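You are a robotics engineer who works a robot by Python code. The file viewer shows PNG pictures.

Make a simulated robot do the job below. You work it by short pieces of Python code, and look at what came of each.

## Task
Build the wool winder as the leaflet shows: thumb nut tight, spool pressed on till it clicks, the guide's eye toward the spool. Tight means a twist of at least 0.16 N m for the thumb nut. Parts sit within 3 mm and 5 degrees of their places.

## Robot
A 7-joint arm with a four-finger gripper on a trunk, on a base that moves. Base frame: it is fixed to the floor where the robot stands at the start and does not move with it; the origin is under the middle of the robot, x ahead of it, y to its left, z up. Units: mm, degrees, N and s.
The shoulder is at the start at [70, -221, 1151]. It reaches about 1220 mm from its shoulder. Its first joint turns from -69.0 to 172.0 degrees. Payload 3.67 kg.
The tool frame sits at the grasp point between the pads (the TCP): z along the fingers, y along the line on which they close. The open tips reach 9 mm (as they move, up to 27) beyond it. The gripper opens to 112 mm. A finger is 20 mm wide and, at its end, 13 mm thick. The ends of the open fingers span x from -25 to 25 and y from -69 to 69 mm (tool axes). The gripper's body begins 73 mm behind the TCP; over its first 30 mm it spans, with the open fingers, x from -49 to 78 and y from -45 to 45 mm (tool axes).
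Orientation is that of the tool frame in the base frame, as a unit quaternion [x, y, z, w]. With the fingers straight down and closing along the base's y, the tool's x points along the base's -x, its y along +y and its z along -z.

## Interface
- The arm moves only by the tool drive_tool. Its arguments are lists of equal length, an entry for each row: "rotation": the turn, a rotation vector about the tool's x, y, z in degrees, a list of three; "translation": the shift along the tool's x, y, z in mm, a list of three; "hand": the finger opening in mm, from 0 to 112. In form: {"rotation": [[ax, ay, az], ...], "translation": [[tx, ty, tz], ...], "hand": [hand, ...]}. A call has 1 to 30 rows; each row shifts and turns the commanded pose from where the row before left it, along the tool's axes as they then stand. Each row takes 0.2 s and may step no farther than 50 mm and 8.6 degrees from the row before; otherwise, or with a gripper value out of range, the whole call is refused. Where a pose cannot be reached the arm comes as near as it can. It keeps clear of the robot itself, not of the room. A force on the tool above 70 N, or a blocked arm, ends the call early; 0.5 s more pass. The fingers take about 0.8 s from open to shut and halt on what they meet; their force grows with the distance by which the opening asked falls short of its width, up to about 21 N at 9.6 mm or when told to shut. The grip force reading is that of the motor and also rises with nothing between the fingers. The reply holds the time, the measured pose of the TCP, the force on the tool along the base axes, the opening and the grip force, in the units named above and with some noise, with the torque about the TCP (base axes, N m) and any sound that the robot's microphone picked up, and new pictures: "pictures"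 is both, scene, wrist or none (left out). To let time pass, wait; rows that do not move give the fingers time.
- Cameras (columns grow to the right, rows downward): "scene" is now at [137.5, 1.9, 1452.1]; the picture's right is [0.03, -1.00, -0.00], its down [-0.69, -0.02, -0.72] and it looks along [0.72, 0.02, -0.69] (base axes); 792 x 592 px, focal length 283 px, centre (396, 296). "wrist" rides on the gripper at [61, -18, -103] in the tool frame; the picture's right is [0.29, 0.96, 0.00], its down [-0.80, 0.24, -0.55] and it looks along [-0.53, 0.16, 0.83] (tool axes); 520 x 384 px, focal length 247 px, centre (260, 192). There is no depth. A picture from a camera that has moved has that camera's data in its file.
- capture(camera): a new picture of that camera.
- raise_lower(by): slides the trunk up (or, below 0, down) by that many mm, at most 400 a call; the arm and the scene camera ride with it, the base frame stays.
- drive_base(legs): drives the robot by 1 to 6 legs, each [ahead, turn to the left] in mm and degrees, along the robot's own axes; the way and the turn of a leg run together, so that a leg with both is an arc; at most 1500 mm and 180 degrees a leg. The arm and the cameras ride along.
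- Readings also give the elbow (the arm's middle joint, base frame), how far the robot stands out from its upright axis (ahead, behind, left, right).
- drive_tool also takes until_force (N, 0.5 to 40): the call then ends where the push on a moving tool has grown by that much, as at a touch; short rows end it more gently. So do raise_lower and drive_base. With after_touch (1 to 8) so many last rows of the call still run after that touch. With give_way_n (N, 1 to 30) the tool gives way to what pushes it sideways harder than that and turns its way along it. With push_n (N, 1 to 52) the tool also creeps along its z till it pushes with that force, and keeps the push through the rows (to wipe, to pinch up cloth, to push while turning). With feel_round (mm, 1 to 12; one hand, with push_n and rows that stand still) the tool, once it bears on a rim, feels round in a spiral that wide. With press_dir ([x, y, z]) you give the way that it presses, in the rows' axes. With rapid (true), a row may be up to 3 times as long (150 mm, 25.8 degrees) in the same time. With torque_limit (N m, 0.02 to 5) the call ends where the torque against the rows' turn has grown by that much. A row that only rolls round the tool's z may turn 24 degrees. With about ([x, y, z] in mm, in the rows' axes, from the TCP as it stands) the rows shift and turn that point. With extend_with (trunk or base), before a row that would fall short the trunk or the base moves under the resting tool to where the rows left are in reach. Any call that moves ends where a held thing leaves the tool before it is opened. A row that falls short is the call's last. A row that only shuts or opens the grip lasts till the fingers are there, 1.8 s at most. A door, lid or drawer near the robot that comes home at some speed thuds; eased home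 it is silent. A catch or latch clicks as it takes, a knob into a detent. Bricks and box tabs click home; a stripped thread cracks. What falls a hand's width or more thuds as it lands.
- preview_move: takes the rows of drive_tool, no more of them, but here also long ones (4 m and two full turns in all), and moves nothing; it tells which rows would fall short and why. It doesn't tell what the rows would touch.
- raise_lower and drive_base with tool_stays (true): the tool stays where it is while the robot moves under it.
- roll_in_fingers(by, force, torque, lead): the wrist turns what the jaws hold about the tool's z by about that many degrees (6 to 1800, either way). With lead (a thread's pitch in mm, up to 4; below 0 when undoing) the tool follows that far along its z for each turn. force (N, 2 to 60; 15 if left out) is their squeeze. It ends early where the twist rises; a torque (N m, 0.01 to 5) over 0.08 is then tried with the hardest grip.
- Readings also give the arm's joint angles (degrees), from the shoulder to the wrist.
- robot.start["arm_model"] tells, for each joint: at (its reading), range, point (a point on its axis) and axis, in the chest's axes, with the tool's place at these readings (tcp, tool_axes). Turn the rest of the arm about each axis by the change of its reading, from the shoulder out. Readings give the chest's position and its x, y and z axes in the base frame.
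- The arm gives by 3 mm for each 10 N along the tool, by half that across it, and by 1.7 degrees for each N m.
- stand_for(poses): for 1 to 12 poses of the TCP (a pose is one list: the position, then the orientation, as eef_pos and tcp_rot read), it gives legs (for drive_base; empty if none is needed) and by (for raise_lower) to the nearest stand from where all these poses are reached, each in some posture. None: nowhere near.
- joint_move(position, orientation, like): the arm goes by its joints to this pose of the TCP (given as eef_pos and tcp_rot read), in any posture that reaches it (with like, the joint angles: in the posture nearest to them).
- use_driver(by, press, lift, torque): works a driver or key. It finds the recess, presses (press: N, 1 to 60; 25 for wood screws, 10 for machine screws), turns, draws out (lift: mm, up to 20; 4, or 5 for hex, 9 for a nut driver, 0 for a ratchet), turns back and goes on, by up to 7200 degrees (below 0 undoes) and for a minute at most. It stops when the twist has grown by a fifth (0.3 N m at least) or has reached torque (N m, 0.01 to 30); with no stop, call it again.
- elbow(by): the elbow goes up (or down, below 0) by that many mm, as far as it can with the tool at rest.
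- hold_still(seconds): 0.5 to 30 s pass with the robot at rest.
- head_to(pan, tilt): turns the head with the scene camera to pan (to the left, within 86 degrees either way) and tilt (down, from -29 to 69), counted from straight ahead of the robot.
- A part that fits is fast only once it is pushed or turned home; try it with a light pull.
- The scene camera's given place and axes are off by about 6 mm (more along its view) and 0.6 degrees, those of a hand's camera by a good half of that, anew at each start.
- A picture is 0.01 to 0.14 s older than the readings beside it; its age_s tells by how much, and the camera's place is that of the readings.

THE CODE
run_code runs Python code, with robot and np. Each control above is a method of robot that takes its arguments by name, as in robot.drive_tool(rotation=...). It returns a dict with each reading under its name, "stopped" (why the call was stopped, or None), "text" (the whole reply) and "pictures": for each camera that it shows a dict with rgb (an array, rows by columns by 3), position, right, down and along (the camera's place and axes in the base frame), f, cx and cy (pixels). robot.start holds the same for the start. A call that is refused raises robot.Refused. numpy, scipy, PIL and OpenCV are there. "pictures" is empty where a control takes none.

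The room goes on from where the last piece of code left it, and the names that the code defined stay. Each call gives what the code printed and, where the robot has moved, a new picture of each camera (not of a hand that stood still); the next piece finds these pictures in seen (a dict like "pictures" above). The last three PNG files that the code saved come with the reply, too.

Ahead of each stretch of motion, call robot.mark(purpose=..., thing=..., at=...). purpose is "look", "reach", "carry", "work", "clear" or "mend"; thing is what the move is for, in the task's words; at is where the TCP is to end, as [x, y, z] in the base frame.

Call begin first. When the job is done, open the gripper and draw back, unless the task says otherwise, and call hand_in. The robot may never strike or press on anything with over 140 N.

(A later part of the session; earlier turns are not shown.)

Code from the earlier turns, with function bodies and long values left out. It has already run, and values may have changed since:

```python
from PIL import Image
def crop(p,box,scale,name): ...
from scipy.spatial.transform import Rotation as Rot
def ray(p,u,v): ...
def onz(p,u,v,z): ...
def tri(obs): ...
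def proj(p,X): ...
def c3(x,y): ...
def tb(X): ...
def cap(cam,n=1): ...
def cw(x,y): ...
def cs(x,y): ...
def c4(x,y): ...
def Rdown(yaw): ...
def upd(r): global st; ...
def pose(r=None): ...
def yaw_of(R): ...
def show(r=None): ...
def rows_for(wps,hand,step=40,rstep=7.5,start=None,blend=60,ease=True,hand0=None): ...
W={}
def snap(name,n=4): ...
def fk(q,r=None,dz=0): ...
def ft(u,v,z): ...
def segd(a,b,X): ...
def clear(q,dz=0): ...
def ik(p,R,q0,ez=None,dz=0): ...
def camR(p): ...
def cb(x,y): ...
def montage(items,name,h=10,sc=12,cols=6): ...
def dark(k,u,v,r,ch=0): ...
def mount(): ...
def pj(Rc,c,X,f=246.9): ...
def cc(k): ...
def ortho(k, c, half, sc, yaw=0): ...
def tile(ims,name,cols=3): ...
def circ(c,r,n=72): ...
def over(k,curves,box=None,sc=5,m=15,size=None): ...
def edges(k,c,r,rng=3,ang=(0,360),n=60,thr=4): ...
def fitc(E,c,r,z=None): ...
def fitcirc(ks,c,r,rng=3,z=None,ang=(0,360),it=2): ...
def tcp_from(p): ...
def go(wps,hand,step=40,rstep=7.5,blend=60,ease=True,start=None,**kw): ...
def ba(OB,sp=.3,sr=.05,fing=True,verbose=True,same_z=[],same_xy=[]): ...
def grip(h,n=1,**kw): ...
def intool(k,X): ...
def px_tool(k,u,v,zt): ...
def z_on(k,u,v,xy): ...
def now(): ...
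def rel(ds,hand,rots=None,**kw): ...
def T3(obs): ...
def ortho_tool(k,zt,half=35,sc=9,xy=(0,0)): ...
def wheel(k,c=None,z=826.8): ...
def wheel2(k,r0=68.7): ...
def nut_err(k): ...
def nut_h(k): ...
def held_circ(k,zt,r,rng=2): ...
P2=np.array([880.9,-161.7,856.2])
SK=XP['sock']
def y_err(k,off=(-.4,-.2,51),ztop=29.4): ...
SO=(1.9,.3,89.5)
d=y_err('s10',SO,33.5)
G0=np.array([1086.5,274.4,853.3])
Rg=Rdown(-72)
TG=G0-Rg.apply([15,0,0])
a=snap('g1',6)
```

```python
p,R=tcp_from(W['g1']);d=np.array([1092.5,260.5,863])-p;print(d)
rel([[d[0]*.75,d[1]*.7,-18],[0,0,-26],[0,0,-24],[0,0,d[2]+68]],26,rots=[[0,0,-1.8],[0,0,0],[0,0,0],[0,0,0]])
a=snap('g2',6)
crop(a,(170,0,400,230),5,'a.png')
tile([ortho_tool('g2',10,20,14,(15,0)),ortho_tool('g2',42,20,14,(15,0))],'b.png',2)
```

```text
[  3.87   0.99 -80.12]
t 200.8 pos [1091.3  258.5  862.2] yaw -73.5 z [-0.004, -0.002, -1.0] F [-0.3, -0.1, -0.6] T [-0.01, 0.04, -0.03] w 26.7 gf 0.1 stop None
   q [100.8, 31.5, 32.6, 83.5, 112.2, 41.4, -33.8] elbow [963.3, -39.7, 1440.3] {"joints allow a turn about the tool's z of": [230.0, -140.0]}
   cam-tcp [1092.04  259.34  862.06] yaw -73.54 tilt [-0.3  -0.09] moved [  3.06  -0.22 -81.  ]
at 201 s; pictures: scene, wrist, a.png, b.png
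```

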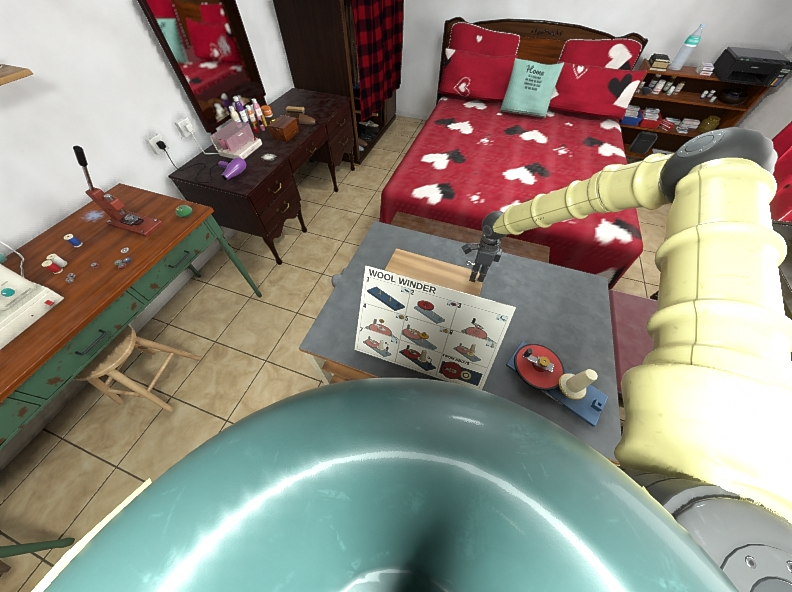

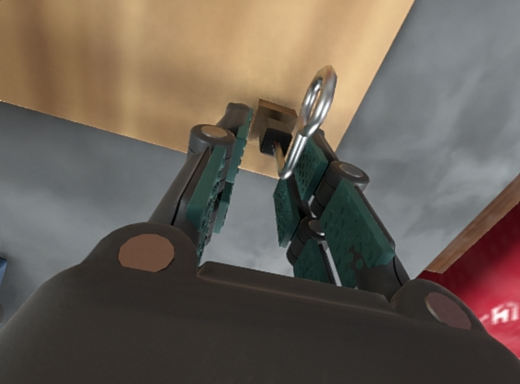

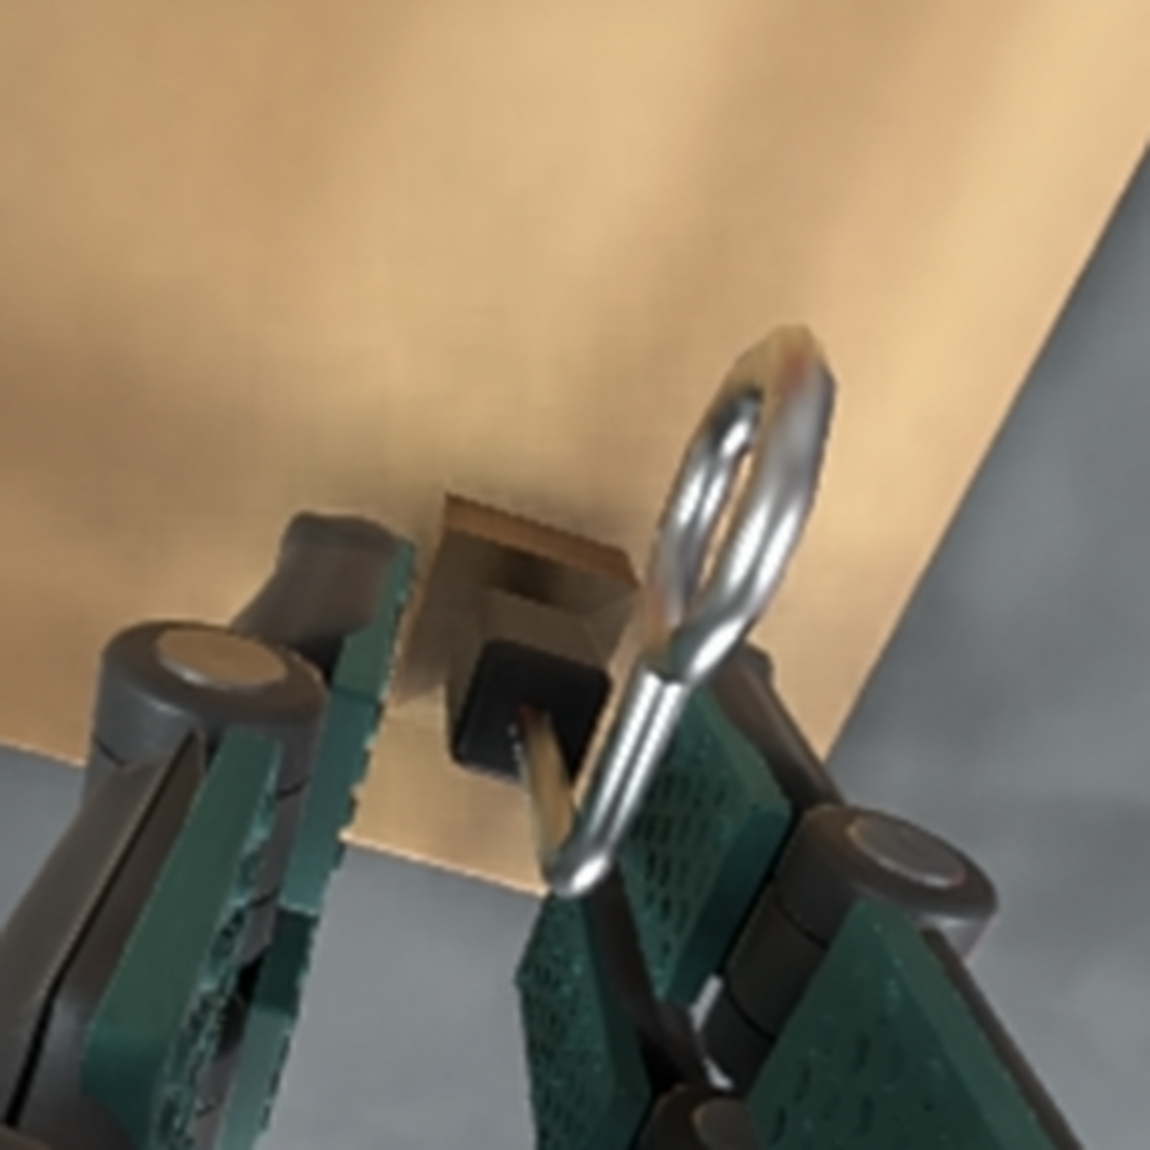

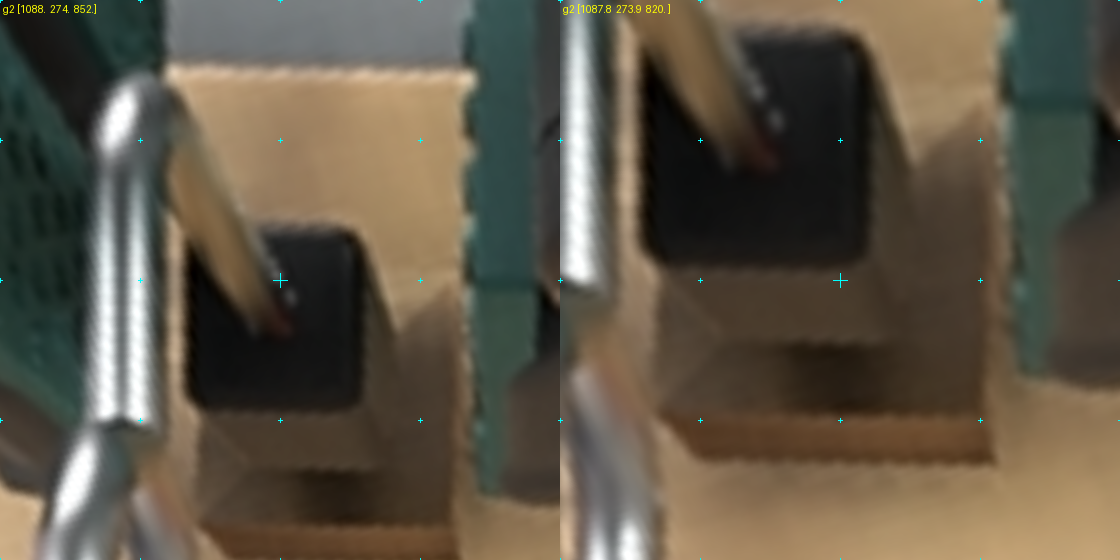

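```python
grip(0)
a=snap('g3',6)
robot.mark(purpose="carry",thing="guide",at=[873,-259,873])
r=rel([[0,0,4]]*6,0,until_force=8)
a=snap('g4',6)
tile([Image.fromarray(W[k]['rgb']).crop((210,50,360,200)).resize((660,660),Image.LANCZOS) for k in ['g3','g4']]+[ortho_tool(k,9,20,16,(15,0)) for k in ['g3','g4']],'a.png',2)
```

```text
t 201.6 pos [1092.3  259.3  863.2] yaw -73.6 z [-0.004, -0.002, -1.0] F [0.1, 0.2, 0.3] T [-0.06, 0.02, 0.04] w 14.3 gf 20.7 stop None
   q [100.8, 31.5, 32.6, 83.4, 112.3, 41.5, -33.8] elbow [960.6, -42.1, 1437.2] {'mean force': [0.07, -0.45, 0.41], "joints allow a turn about the tool's z of": [230.0, -140.0]}
t 203.2 pos [1090.9  261.1  887.7] yaw -73.5 z [-0.004, -0.002, -1.0] F [-0.6, 0.2, -0.1] T [0.02, -0.01, 0.02] w 14.3 gf 21.6 stop None
   q [103.4, 31.7, 31.9, 85.1, 113.3, 42.3, -33.9] elbow [960.9, -46.1, 1455.2] {"joints allow a turn about the tool's z of": [230.0, -140.0]}
   cam-tcp [1092.53  260.32  887.68] yaw -73.55 tilt [-0.27 -0.04] moved [-0.72  0.23 24.61]
at 203 s; pictures: scene, wrist, a.png
```

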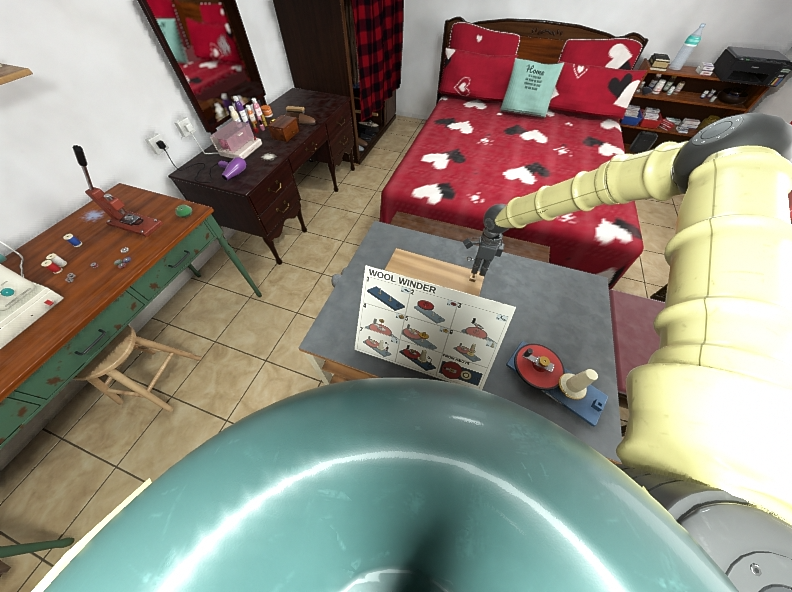

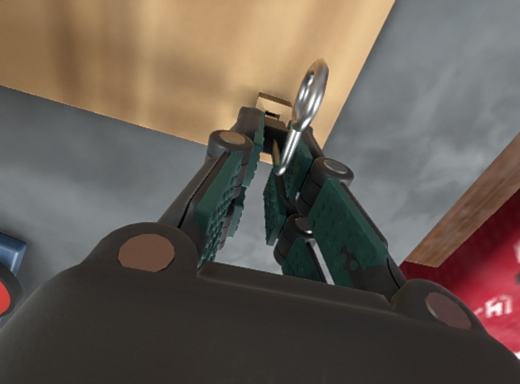

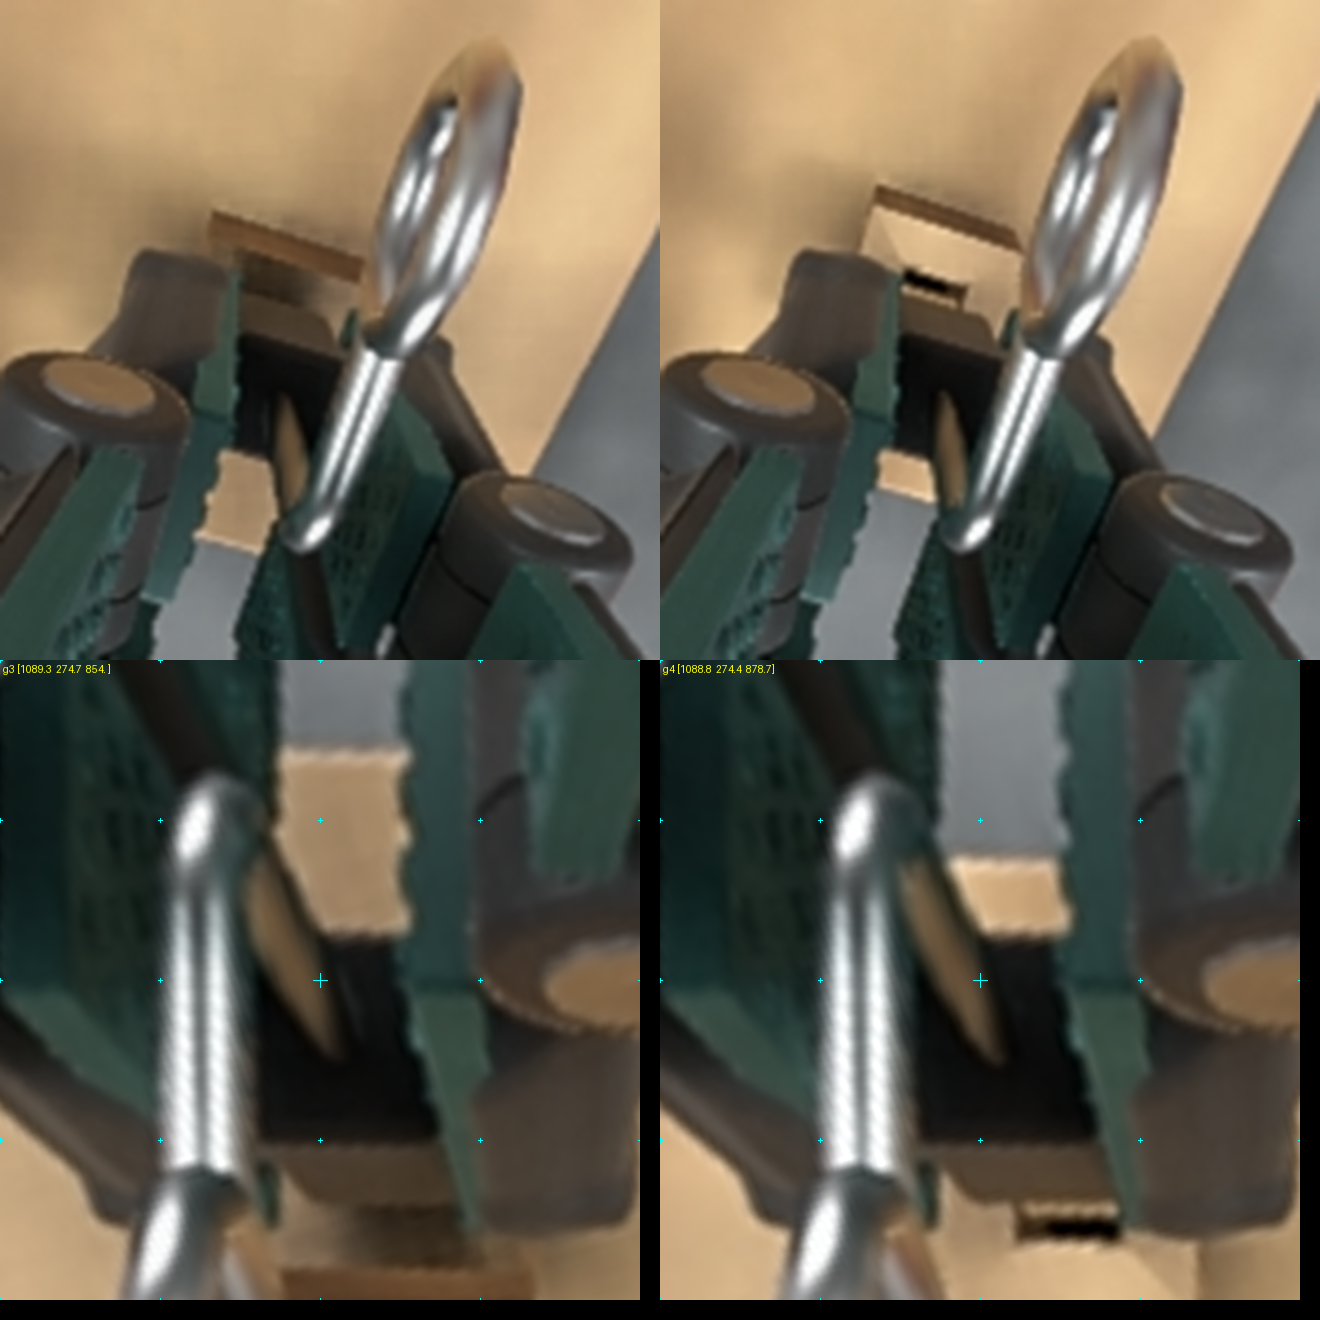

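```python
Rs=Rdown(-94.7);TS=SK-Rs.apply([16,0,0])
wp=[([1092,255,935],Rdown(-74)),([1075,0,945],Rdown(-86)),([990,-235,940],Rdown(-94)),([TS[0],TS[1],922],Rs)]
rows=rows_for(wp+[([TS[0],TS[1],870],Rs)],0,45,7.5,start=now(),blend=70);print(len(rows['hand']),robot.preview_move(**rows)['text'])
go(wp,0,step=42,blend=80)
a=snap('g5',8)
crop(a,(0,0,520,384),2.6,'a.png')
tile([ortho_tool('g3',42,20,14,(15,0)),ortho_tool('g4',66.6,20,14,(15,0)),ortho_tool('g5',59,20,14,(15,0)),ortho('g5',SK,20,14,-94.7)],'b.png',2)
```

```text
17 every row is in reach
t 207.2 pos [ 870.8 -255.2  923. ] yaw -94.6 z [0.0014, -0.0015, -1.0] F [-0.3, 0.4, 0.0] T [-0.01, 0.02, 0.02] w 14.3 gf 20.7 stop None
   q [155.3, 57.9, -41.7, 127.9, 66.7, 18.9, -0.5] elbow [821.5, -388.6, 1601.0] {"joints allow a turn about the tool's z of": [180.0, -360.0]}
   cam-tcp [ 871.09 -255.29  921.76] yaw -94.60 tilt [ 0.08 -0.07] err [-1.83  2.02 -0.24]
at 207 s; pictures: scene, wrist, a.png, b.png
```

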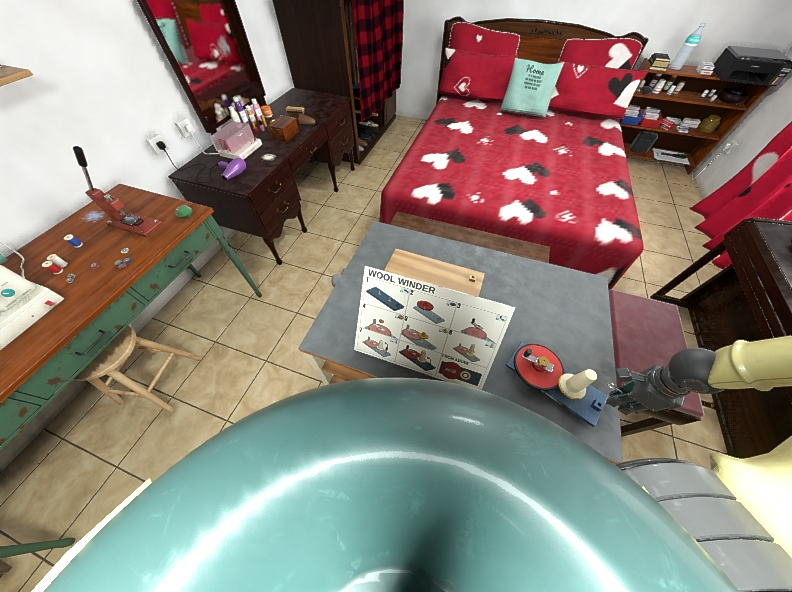

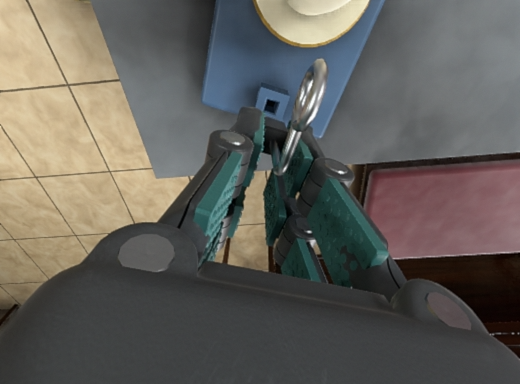

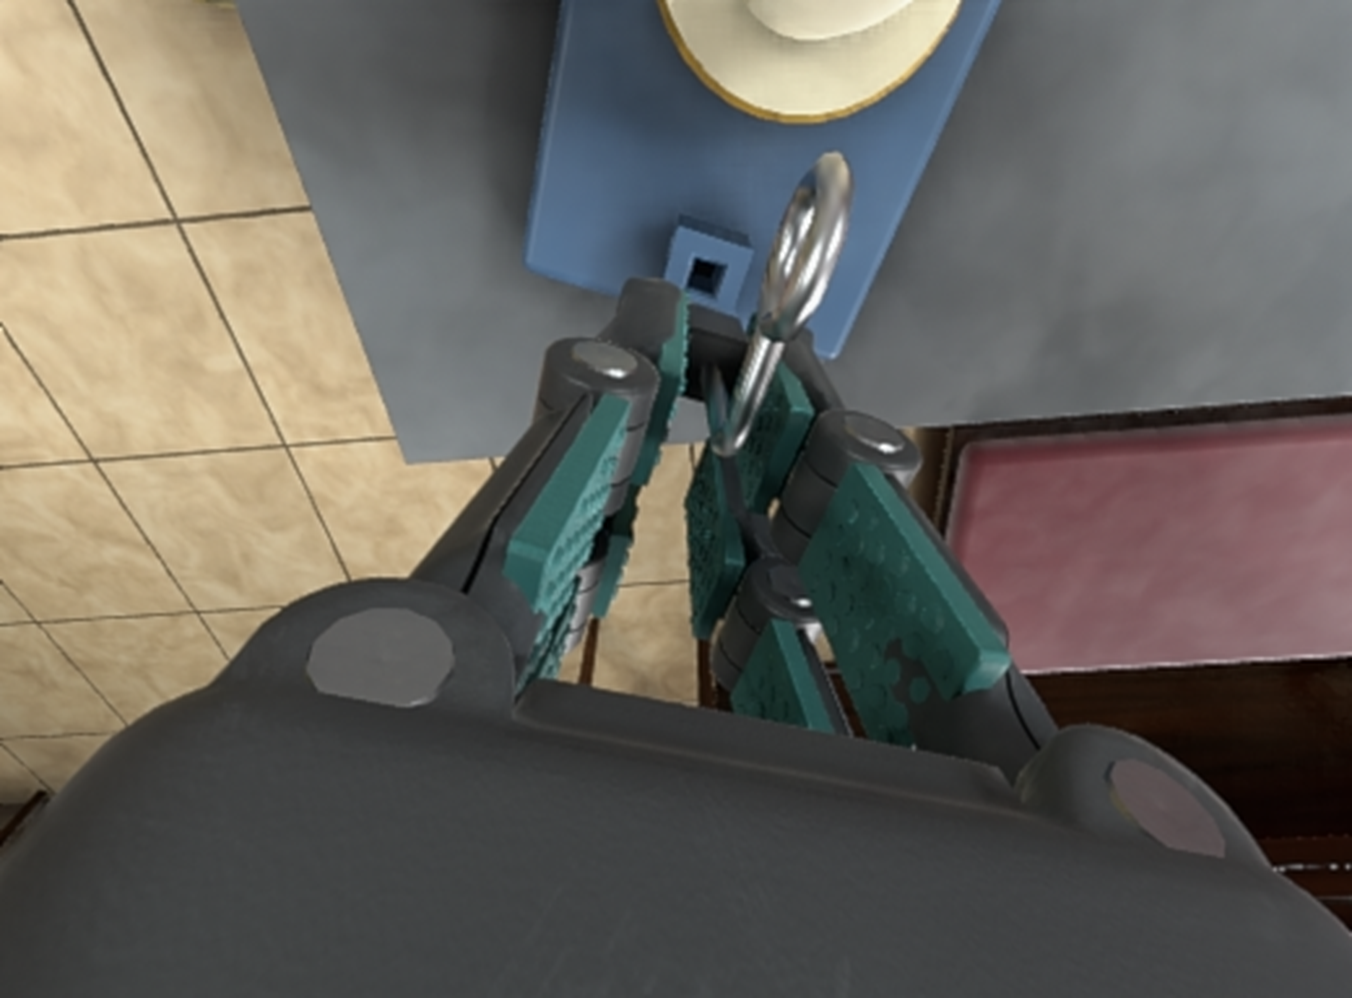

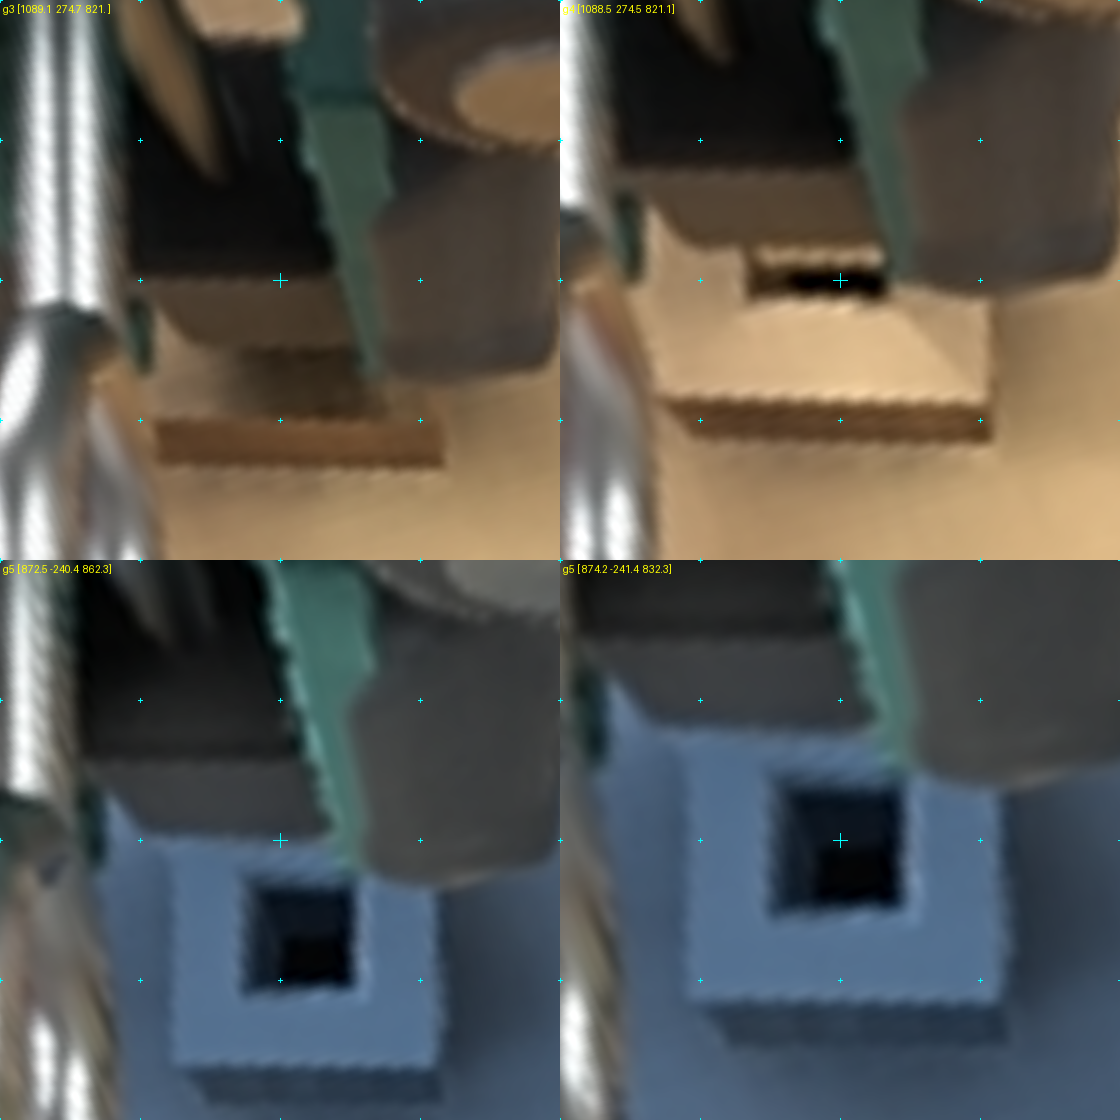

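```python
def sq(h,z,n=8):
    c=np.array([[h,h],[-h,h],[-h,-h],[h,-h],[h,h]]);return np.array([[*(c[i]+(c[i+1]-c[i])*t),z] for i in range(4) for t in np.linspace(0,1,n,endpoint=False)])
def guide_model():
    t=np.linspace(0,2*np.pi,30)
    return [sq(6.3,0),sq(6.3,24),sq(4,49.5),np.r_[np.c_[np.zeros((12,2)),np.linspace(0,-35.5,12)],np.c_[np.linspace(0,17,8),np.zeros(8),np.full(8,-35.5)],np.c_[25+8*np.cos(t),0*t,-35.5+8*np.sin(t)]]]
def gover(k,top,ty,tx):
    p,R=tcp_from(W[k]);Q=Rot.from_rotvec(np.radians([tx,ty,0]))
    return over(k,[p+R.apply(np.array(top)+Q.apply(c)) for c in guide_model()],box=(245,50,345,185),sc=7)
tile([gover('g4',[18.5,-.5,9],-6.8,-1.1),gover('g2',[17.9,.3,9],-4.5,1)],'a.png',2)
```

```text
at 207 s; pictures: a.png
```

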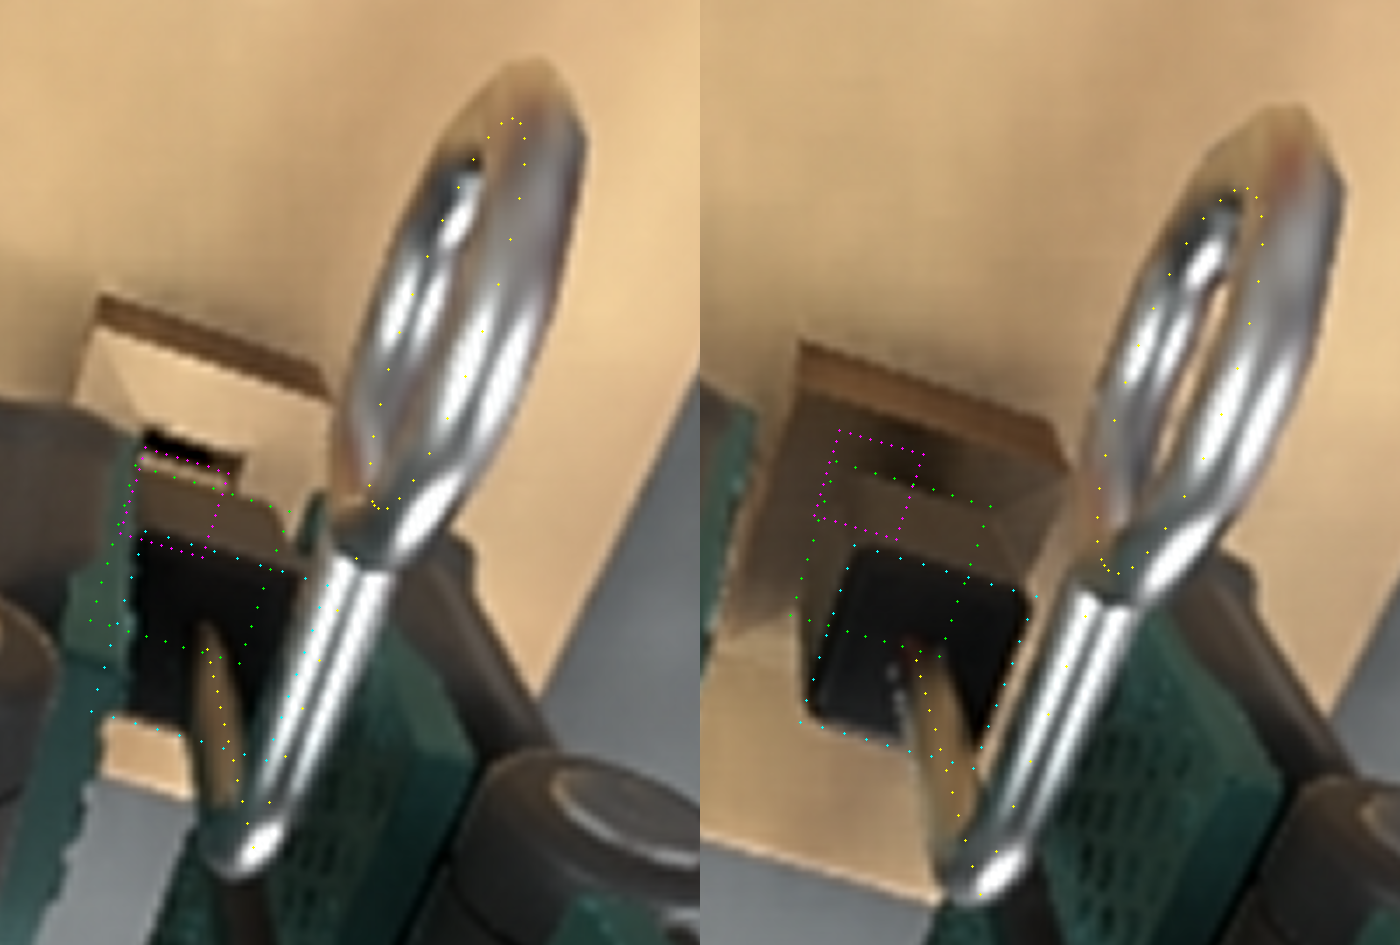

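```python
TIP=np.array([12.2,.3,58.5]);QG=Rot.from_rotvec(np.radians([-.4,-6.5,0]));Rs2=Rs*QG.inv()
SKp=SK+[-.5,.4,0]
p,R=now();tip=p+R.apply(TIP);tgt=SKp+[0,0,6];tgt[:2]=tip[:2]+(tgt[:2]-tip[:2])*.8
go([(tgt-Rs2.apply(TIP),Rs2)],0,step=12,rstep=3)
a=snap('g6',8)
p,R=tcp_from(W['g6']);tip=p+R.apply(TIP);print(tip,tip-SK,np.degrees((R*QG).apply([0,0,1])[:2]))
print(fitcirc(['g6'],[*P2[:2],832.8],38.3,1.3,z=832.8),fitcirc(['g5'],[*P2[:2],832.8],38.3,1.3,z=832.8))
tile([ortho('g6',SK,20,16,-94.7),gover('g6',[18.5,-.5,9],-6.8,-1.1)],'b.png',2)
```

```text
t 208.6 pos [ 870.5 -262.3  893.7] yaw -94.9 z [0.0006, 0.1145, -0.9934] F [-1.1, -0.1, 0.3] T [-0.02, 0.0, -0.02] w 14.3 gf 20.9 stop None
   q [151.9, 59.7, -43.0, 124.4, 65.2, 9.0, -1.2] elbow [828.5, -393.9, 1578.7] {"joints allow a turn about the tool's z of": [190.0, -330.0]}
   cam-tcp [ 871.65 -261.02  894.02] yaw -94.89 tilt [0.04 6.51] err [-0.39 -0.91 -1.03]
[ 873.41 -241.93  837.38] [-0.82 -0.57  5.06] [-0.11 -0.03]
(array([ 881.26, -160.97,  832.8 ,   37.85]), 0.14, 23) (array([ 880.88, -161.67,  832.8 ,   37.94]), 0.03, 23)
at 209 s; pictures: scene, wrist, b.png
```

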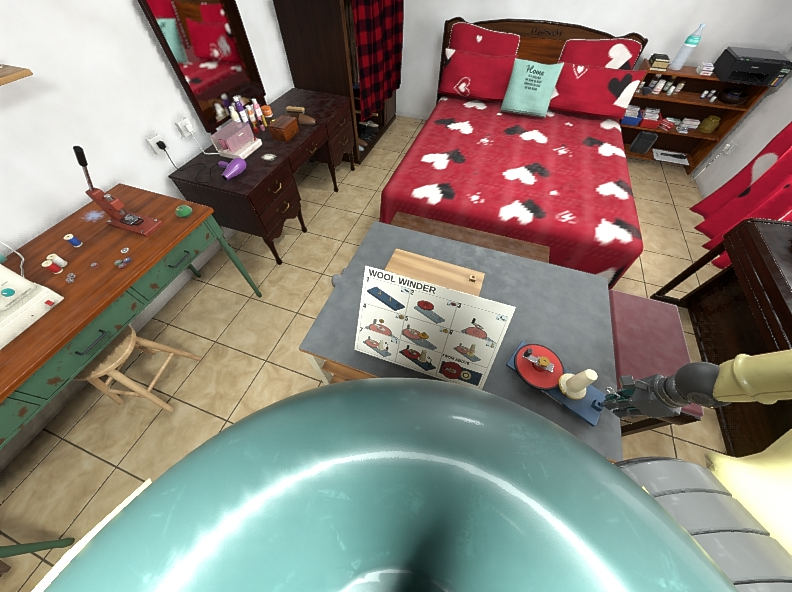

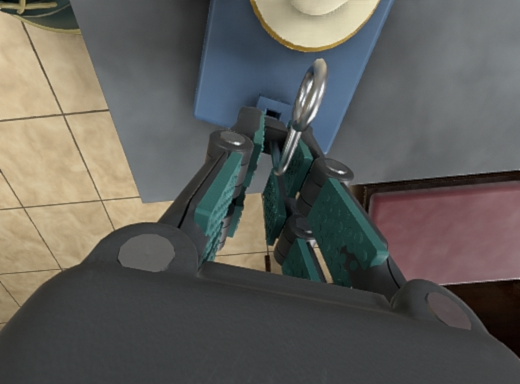

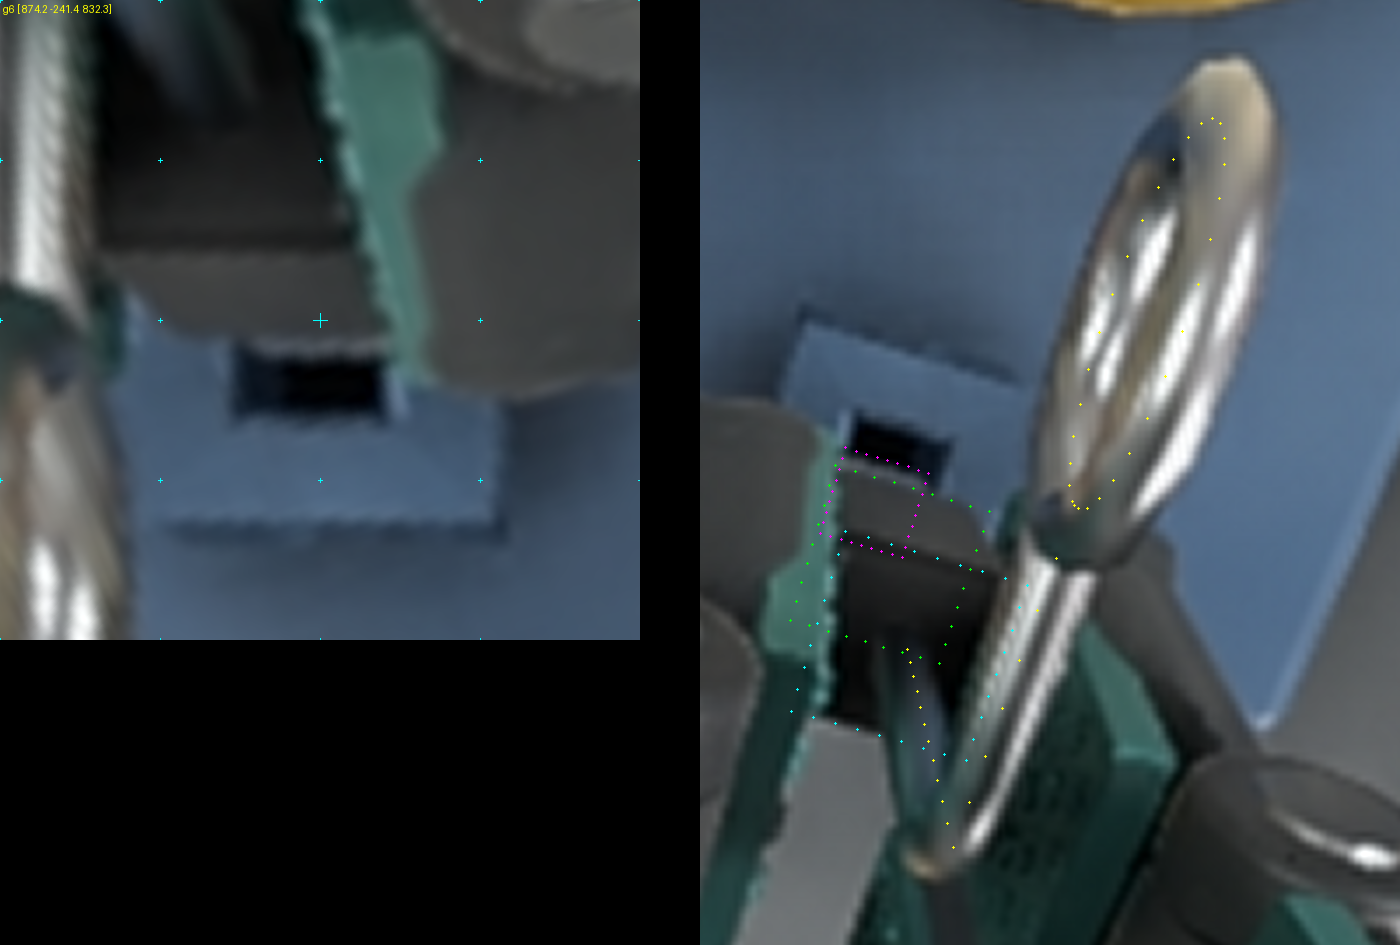

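```python
rel([[.9,1.4,-1.5],[0,0,-1.5]],0,until_force=3)
a=snap('g7',8)
p,R=tcp_from(W['g7']);tip=p+R.apply(TIP);print(tip,tip-SK,np.degrees((R*QG).apply([0,0,1])[:2]))
tile([ortho('g7',[tip[0],tip[1],832.3],20,16,-94.7)],'b.png',2)
```

```text
t 209.3 pos [ 873.4 -259.9  890.9] yaw -94.9 z [0.0005, 0.1117, -0.9937] F [-0.6, -0.5, -0.5] T [0.0, 0.0, 0.01] w 14.3 gf 20.2 stop None
   q [151.4, 60.0, -42.3, 124.1, 65.3, 9.2, -1.3] elbow [830.8, -395.1, 1577.0] {"joints allow a turn about the tool's z of": [190.0, -330.0]}
   cam-tcp [ 873.68 -260.17  891.25] yaw -94.93 tilt [0.08 6.43] moved [ 2.03  0.85 -2.77]
[ 875.23 -241.63  834.61] [ 1.   -0.27  2.29] [-0.05 -0.05]
at 209 s; pictures: scene, wrist, b.png
```

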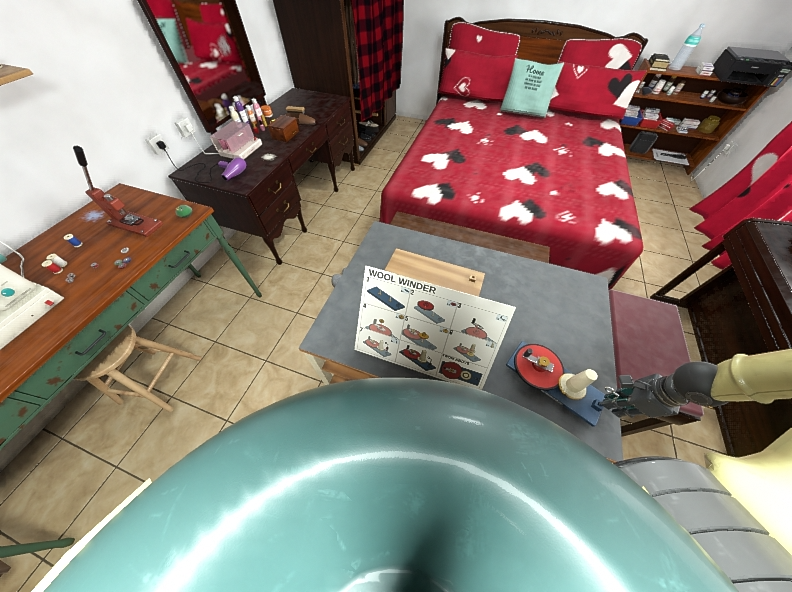

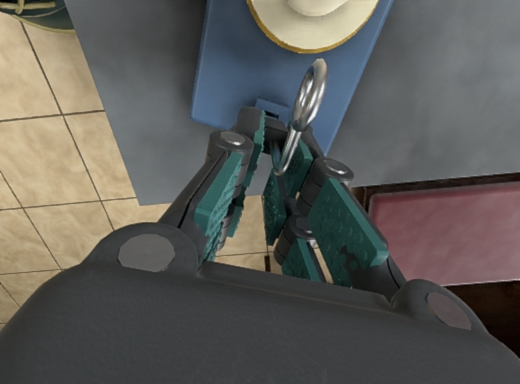

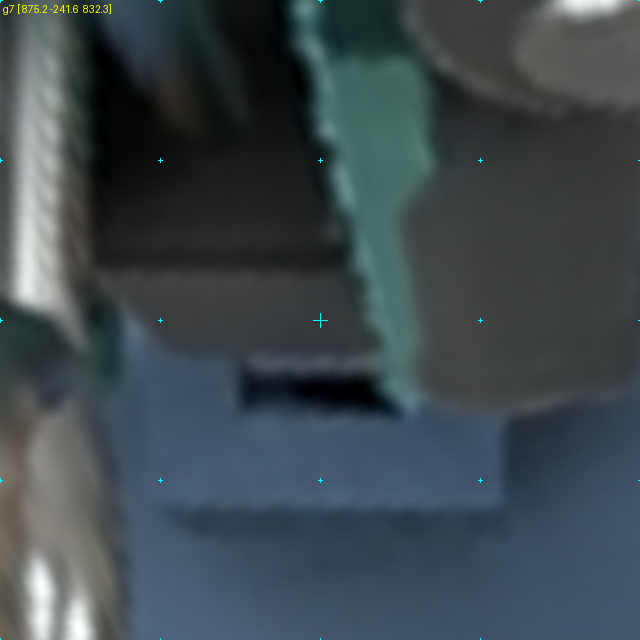

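```python
rel([[0,.4,-1.5]]+[[0,0,-2]]*12,0,until_force=6)
a=snap('g8',8)
p,R=tcp_from(W['g8']);tip=p+R.apply(TIP);print(tip,tip-SK,np.degrees((R*QG).apply([0,0,1])[:2]))
tile([ortho('g8',[tip[0],tip[1],832.3],20,16,-94.7),gover('g8',[18.5,-.5,9],-6.8,-1.1)],'b.png',2)
```

```text
t 212.2 pos [ 872.  -258.7  872.1] yaw -94.9 z [0.001, 0.1229, -0.9924] F [0.8, 2.8, -0.4] T [0.1, -0.02, -0.01] w 14.3 gf 20.4 stop stopped in row 12: the force on the tool changed by as much as was asked; the commanded pose now lies on the row's line, as far along as the tool got
   q [151.2, 63.2, -41.5, 122.7, 63.4, 10.6, -1.0] elbow [832.5, -412.0, 1555.7] {"joints allow a turn about the tool's z of": [190.0, -360.0], 'stopped in row 12': "the force on the tool changed by as much as was asked; the commanded pose now lies on the row's line, as far along as the tool got"}
   cam-tcp [ 872.1  -258.81  872.2 ] yaw -94.94 tilt [0.07 7.04] moved [ -1.58   1.37 -19.05]
[ 873.57 -239.62  815.67] [ -0.66   1.75 -16.64] [-0.07  0.55]
at 212 s; pictures: scene, wrist, b.png
```

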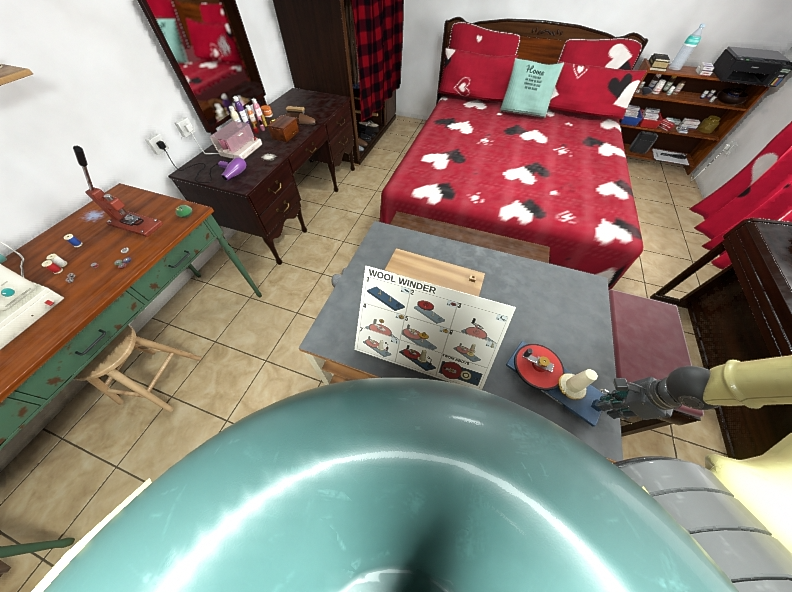

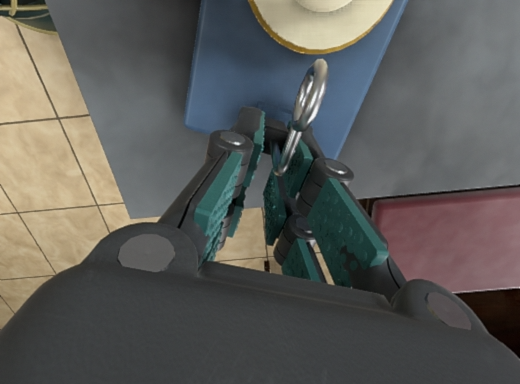

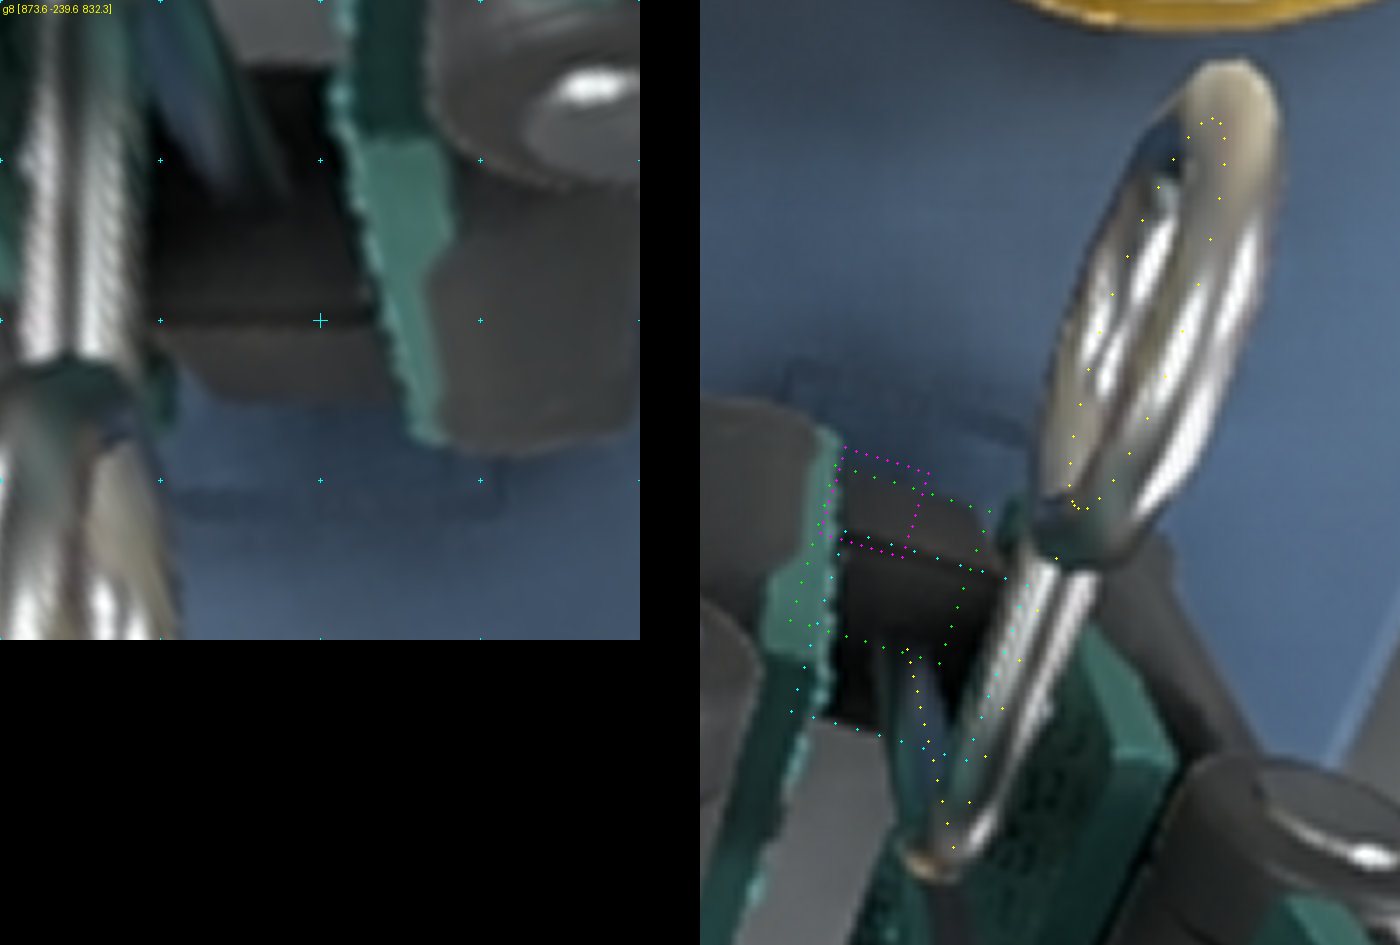

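```python
robot.mark(purpose="work",thing="guide",at=[872,-258.5,871])
rel([[0,.3,-1]]+[[0,0,-1.2]]*6,0,until_force=12)
a=snap('g9',6)
for k in ['g8','g9']:
    p,R=tcp_from(W[k]);tip=p+R.apply(TIP);x,e,n=fitcirc([k],[*P2[:2],832.8],38.1,1.3,z=832.8);print(tip,tip-SK,x,e)
tile([Image.fromarray(W[k]['rgb']).crop((170,0,410,240)).resize((720,720),Image.LANCZOS) for k in ['g8','g9']],'a.png',2)
```

```text
t 213.7 pos [ 872.2 -258.9  871.8] yaw -94.9 z [-0.0002, 0.1272, -0.9919] F [0.7, 2.7, 2.0] T [0.1, 0.01, 0.04] w 14.3 gf 20.2 stop stopped in row 5: the force on the tool changed by as much as was asked; the commanded pose now lies on the row's line, as far along as the tool got
   q [150.6, 63.0, -41.4, 122.6, 63.7, 9.9, -1.2] elbow [831.2, -410.0, 1556.1] {"joints allow a turn about the tool's z of": [190.0, -360.0], 'stopped in row 5': "the force on the tool changed by as much as was asked; the commanded pose now lies on the row's line, as far along as the tool got"}
   cam-tcp [ 872.51 -259.3   871.96] yaw -94.90 tilt [0.05 7.29] moved [ 0.41 -0.5  -0.24]
[ 873.57 -239.62  815.67] [ -0.66   1.75 -16.64] [ 880.62 -160.8   832.8    38.15] 0.09
[ 874.04 -239.96  815.54] [ -0.19   1.41 -16.77] [ 880.83 -161.57  832.8    37.83] 0.13
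at 214 s; pictures: scene, wrist, a.png
```

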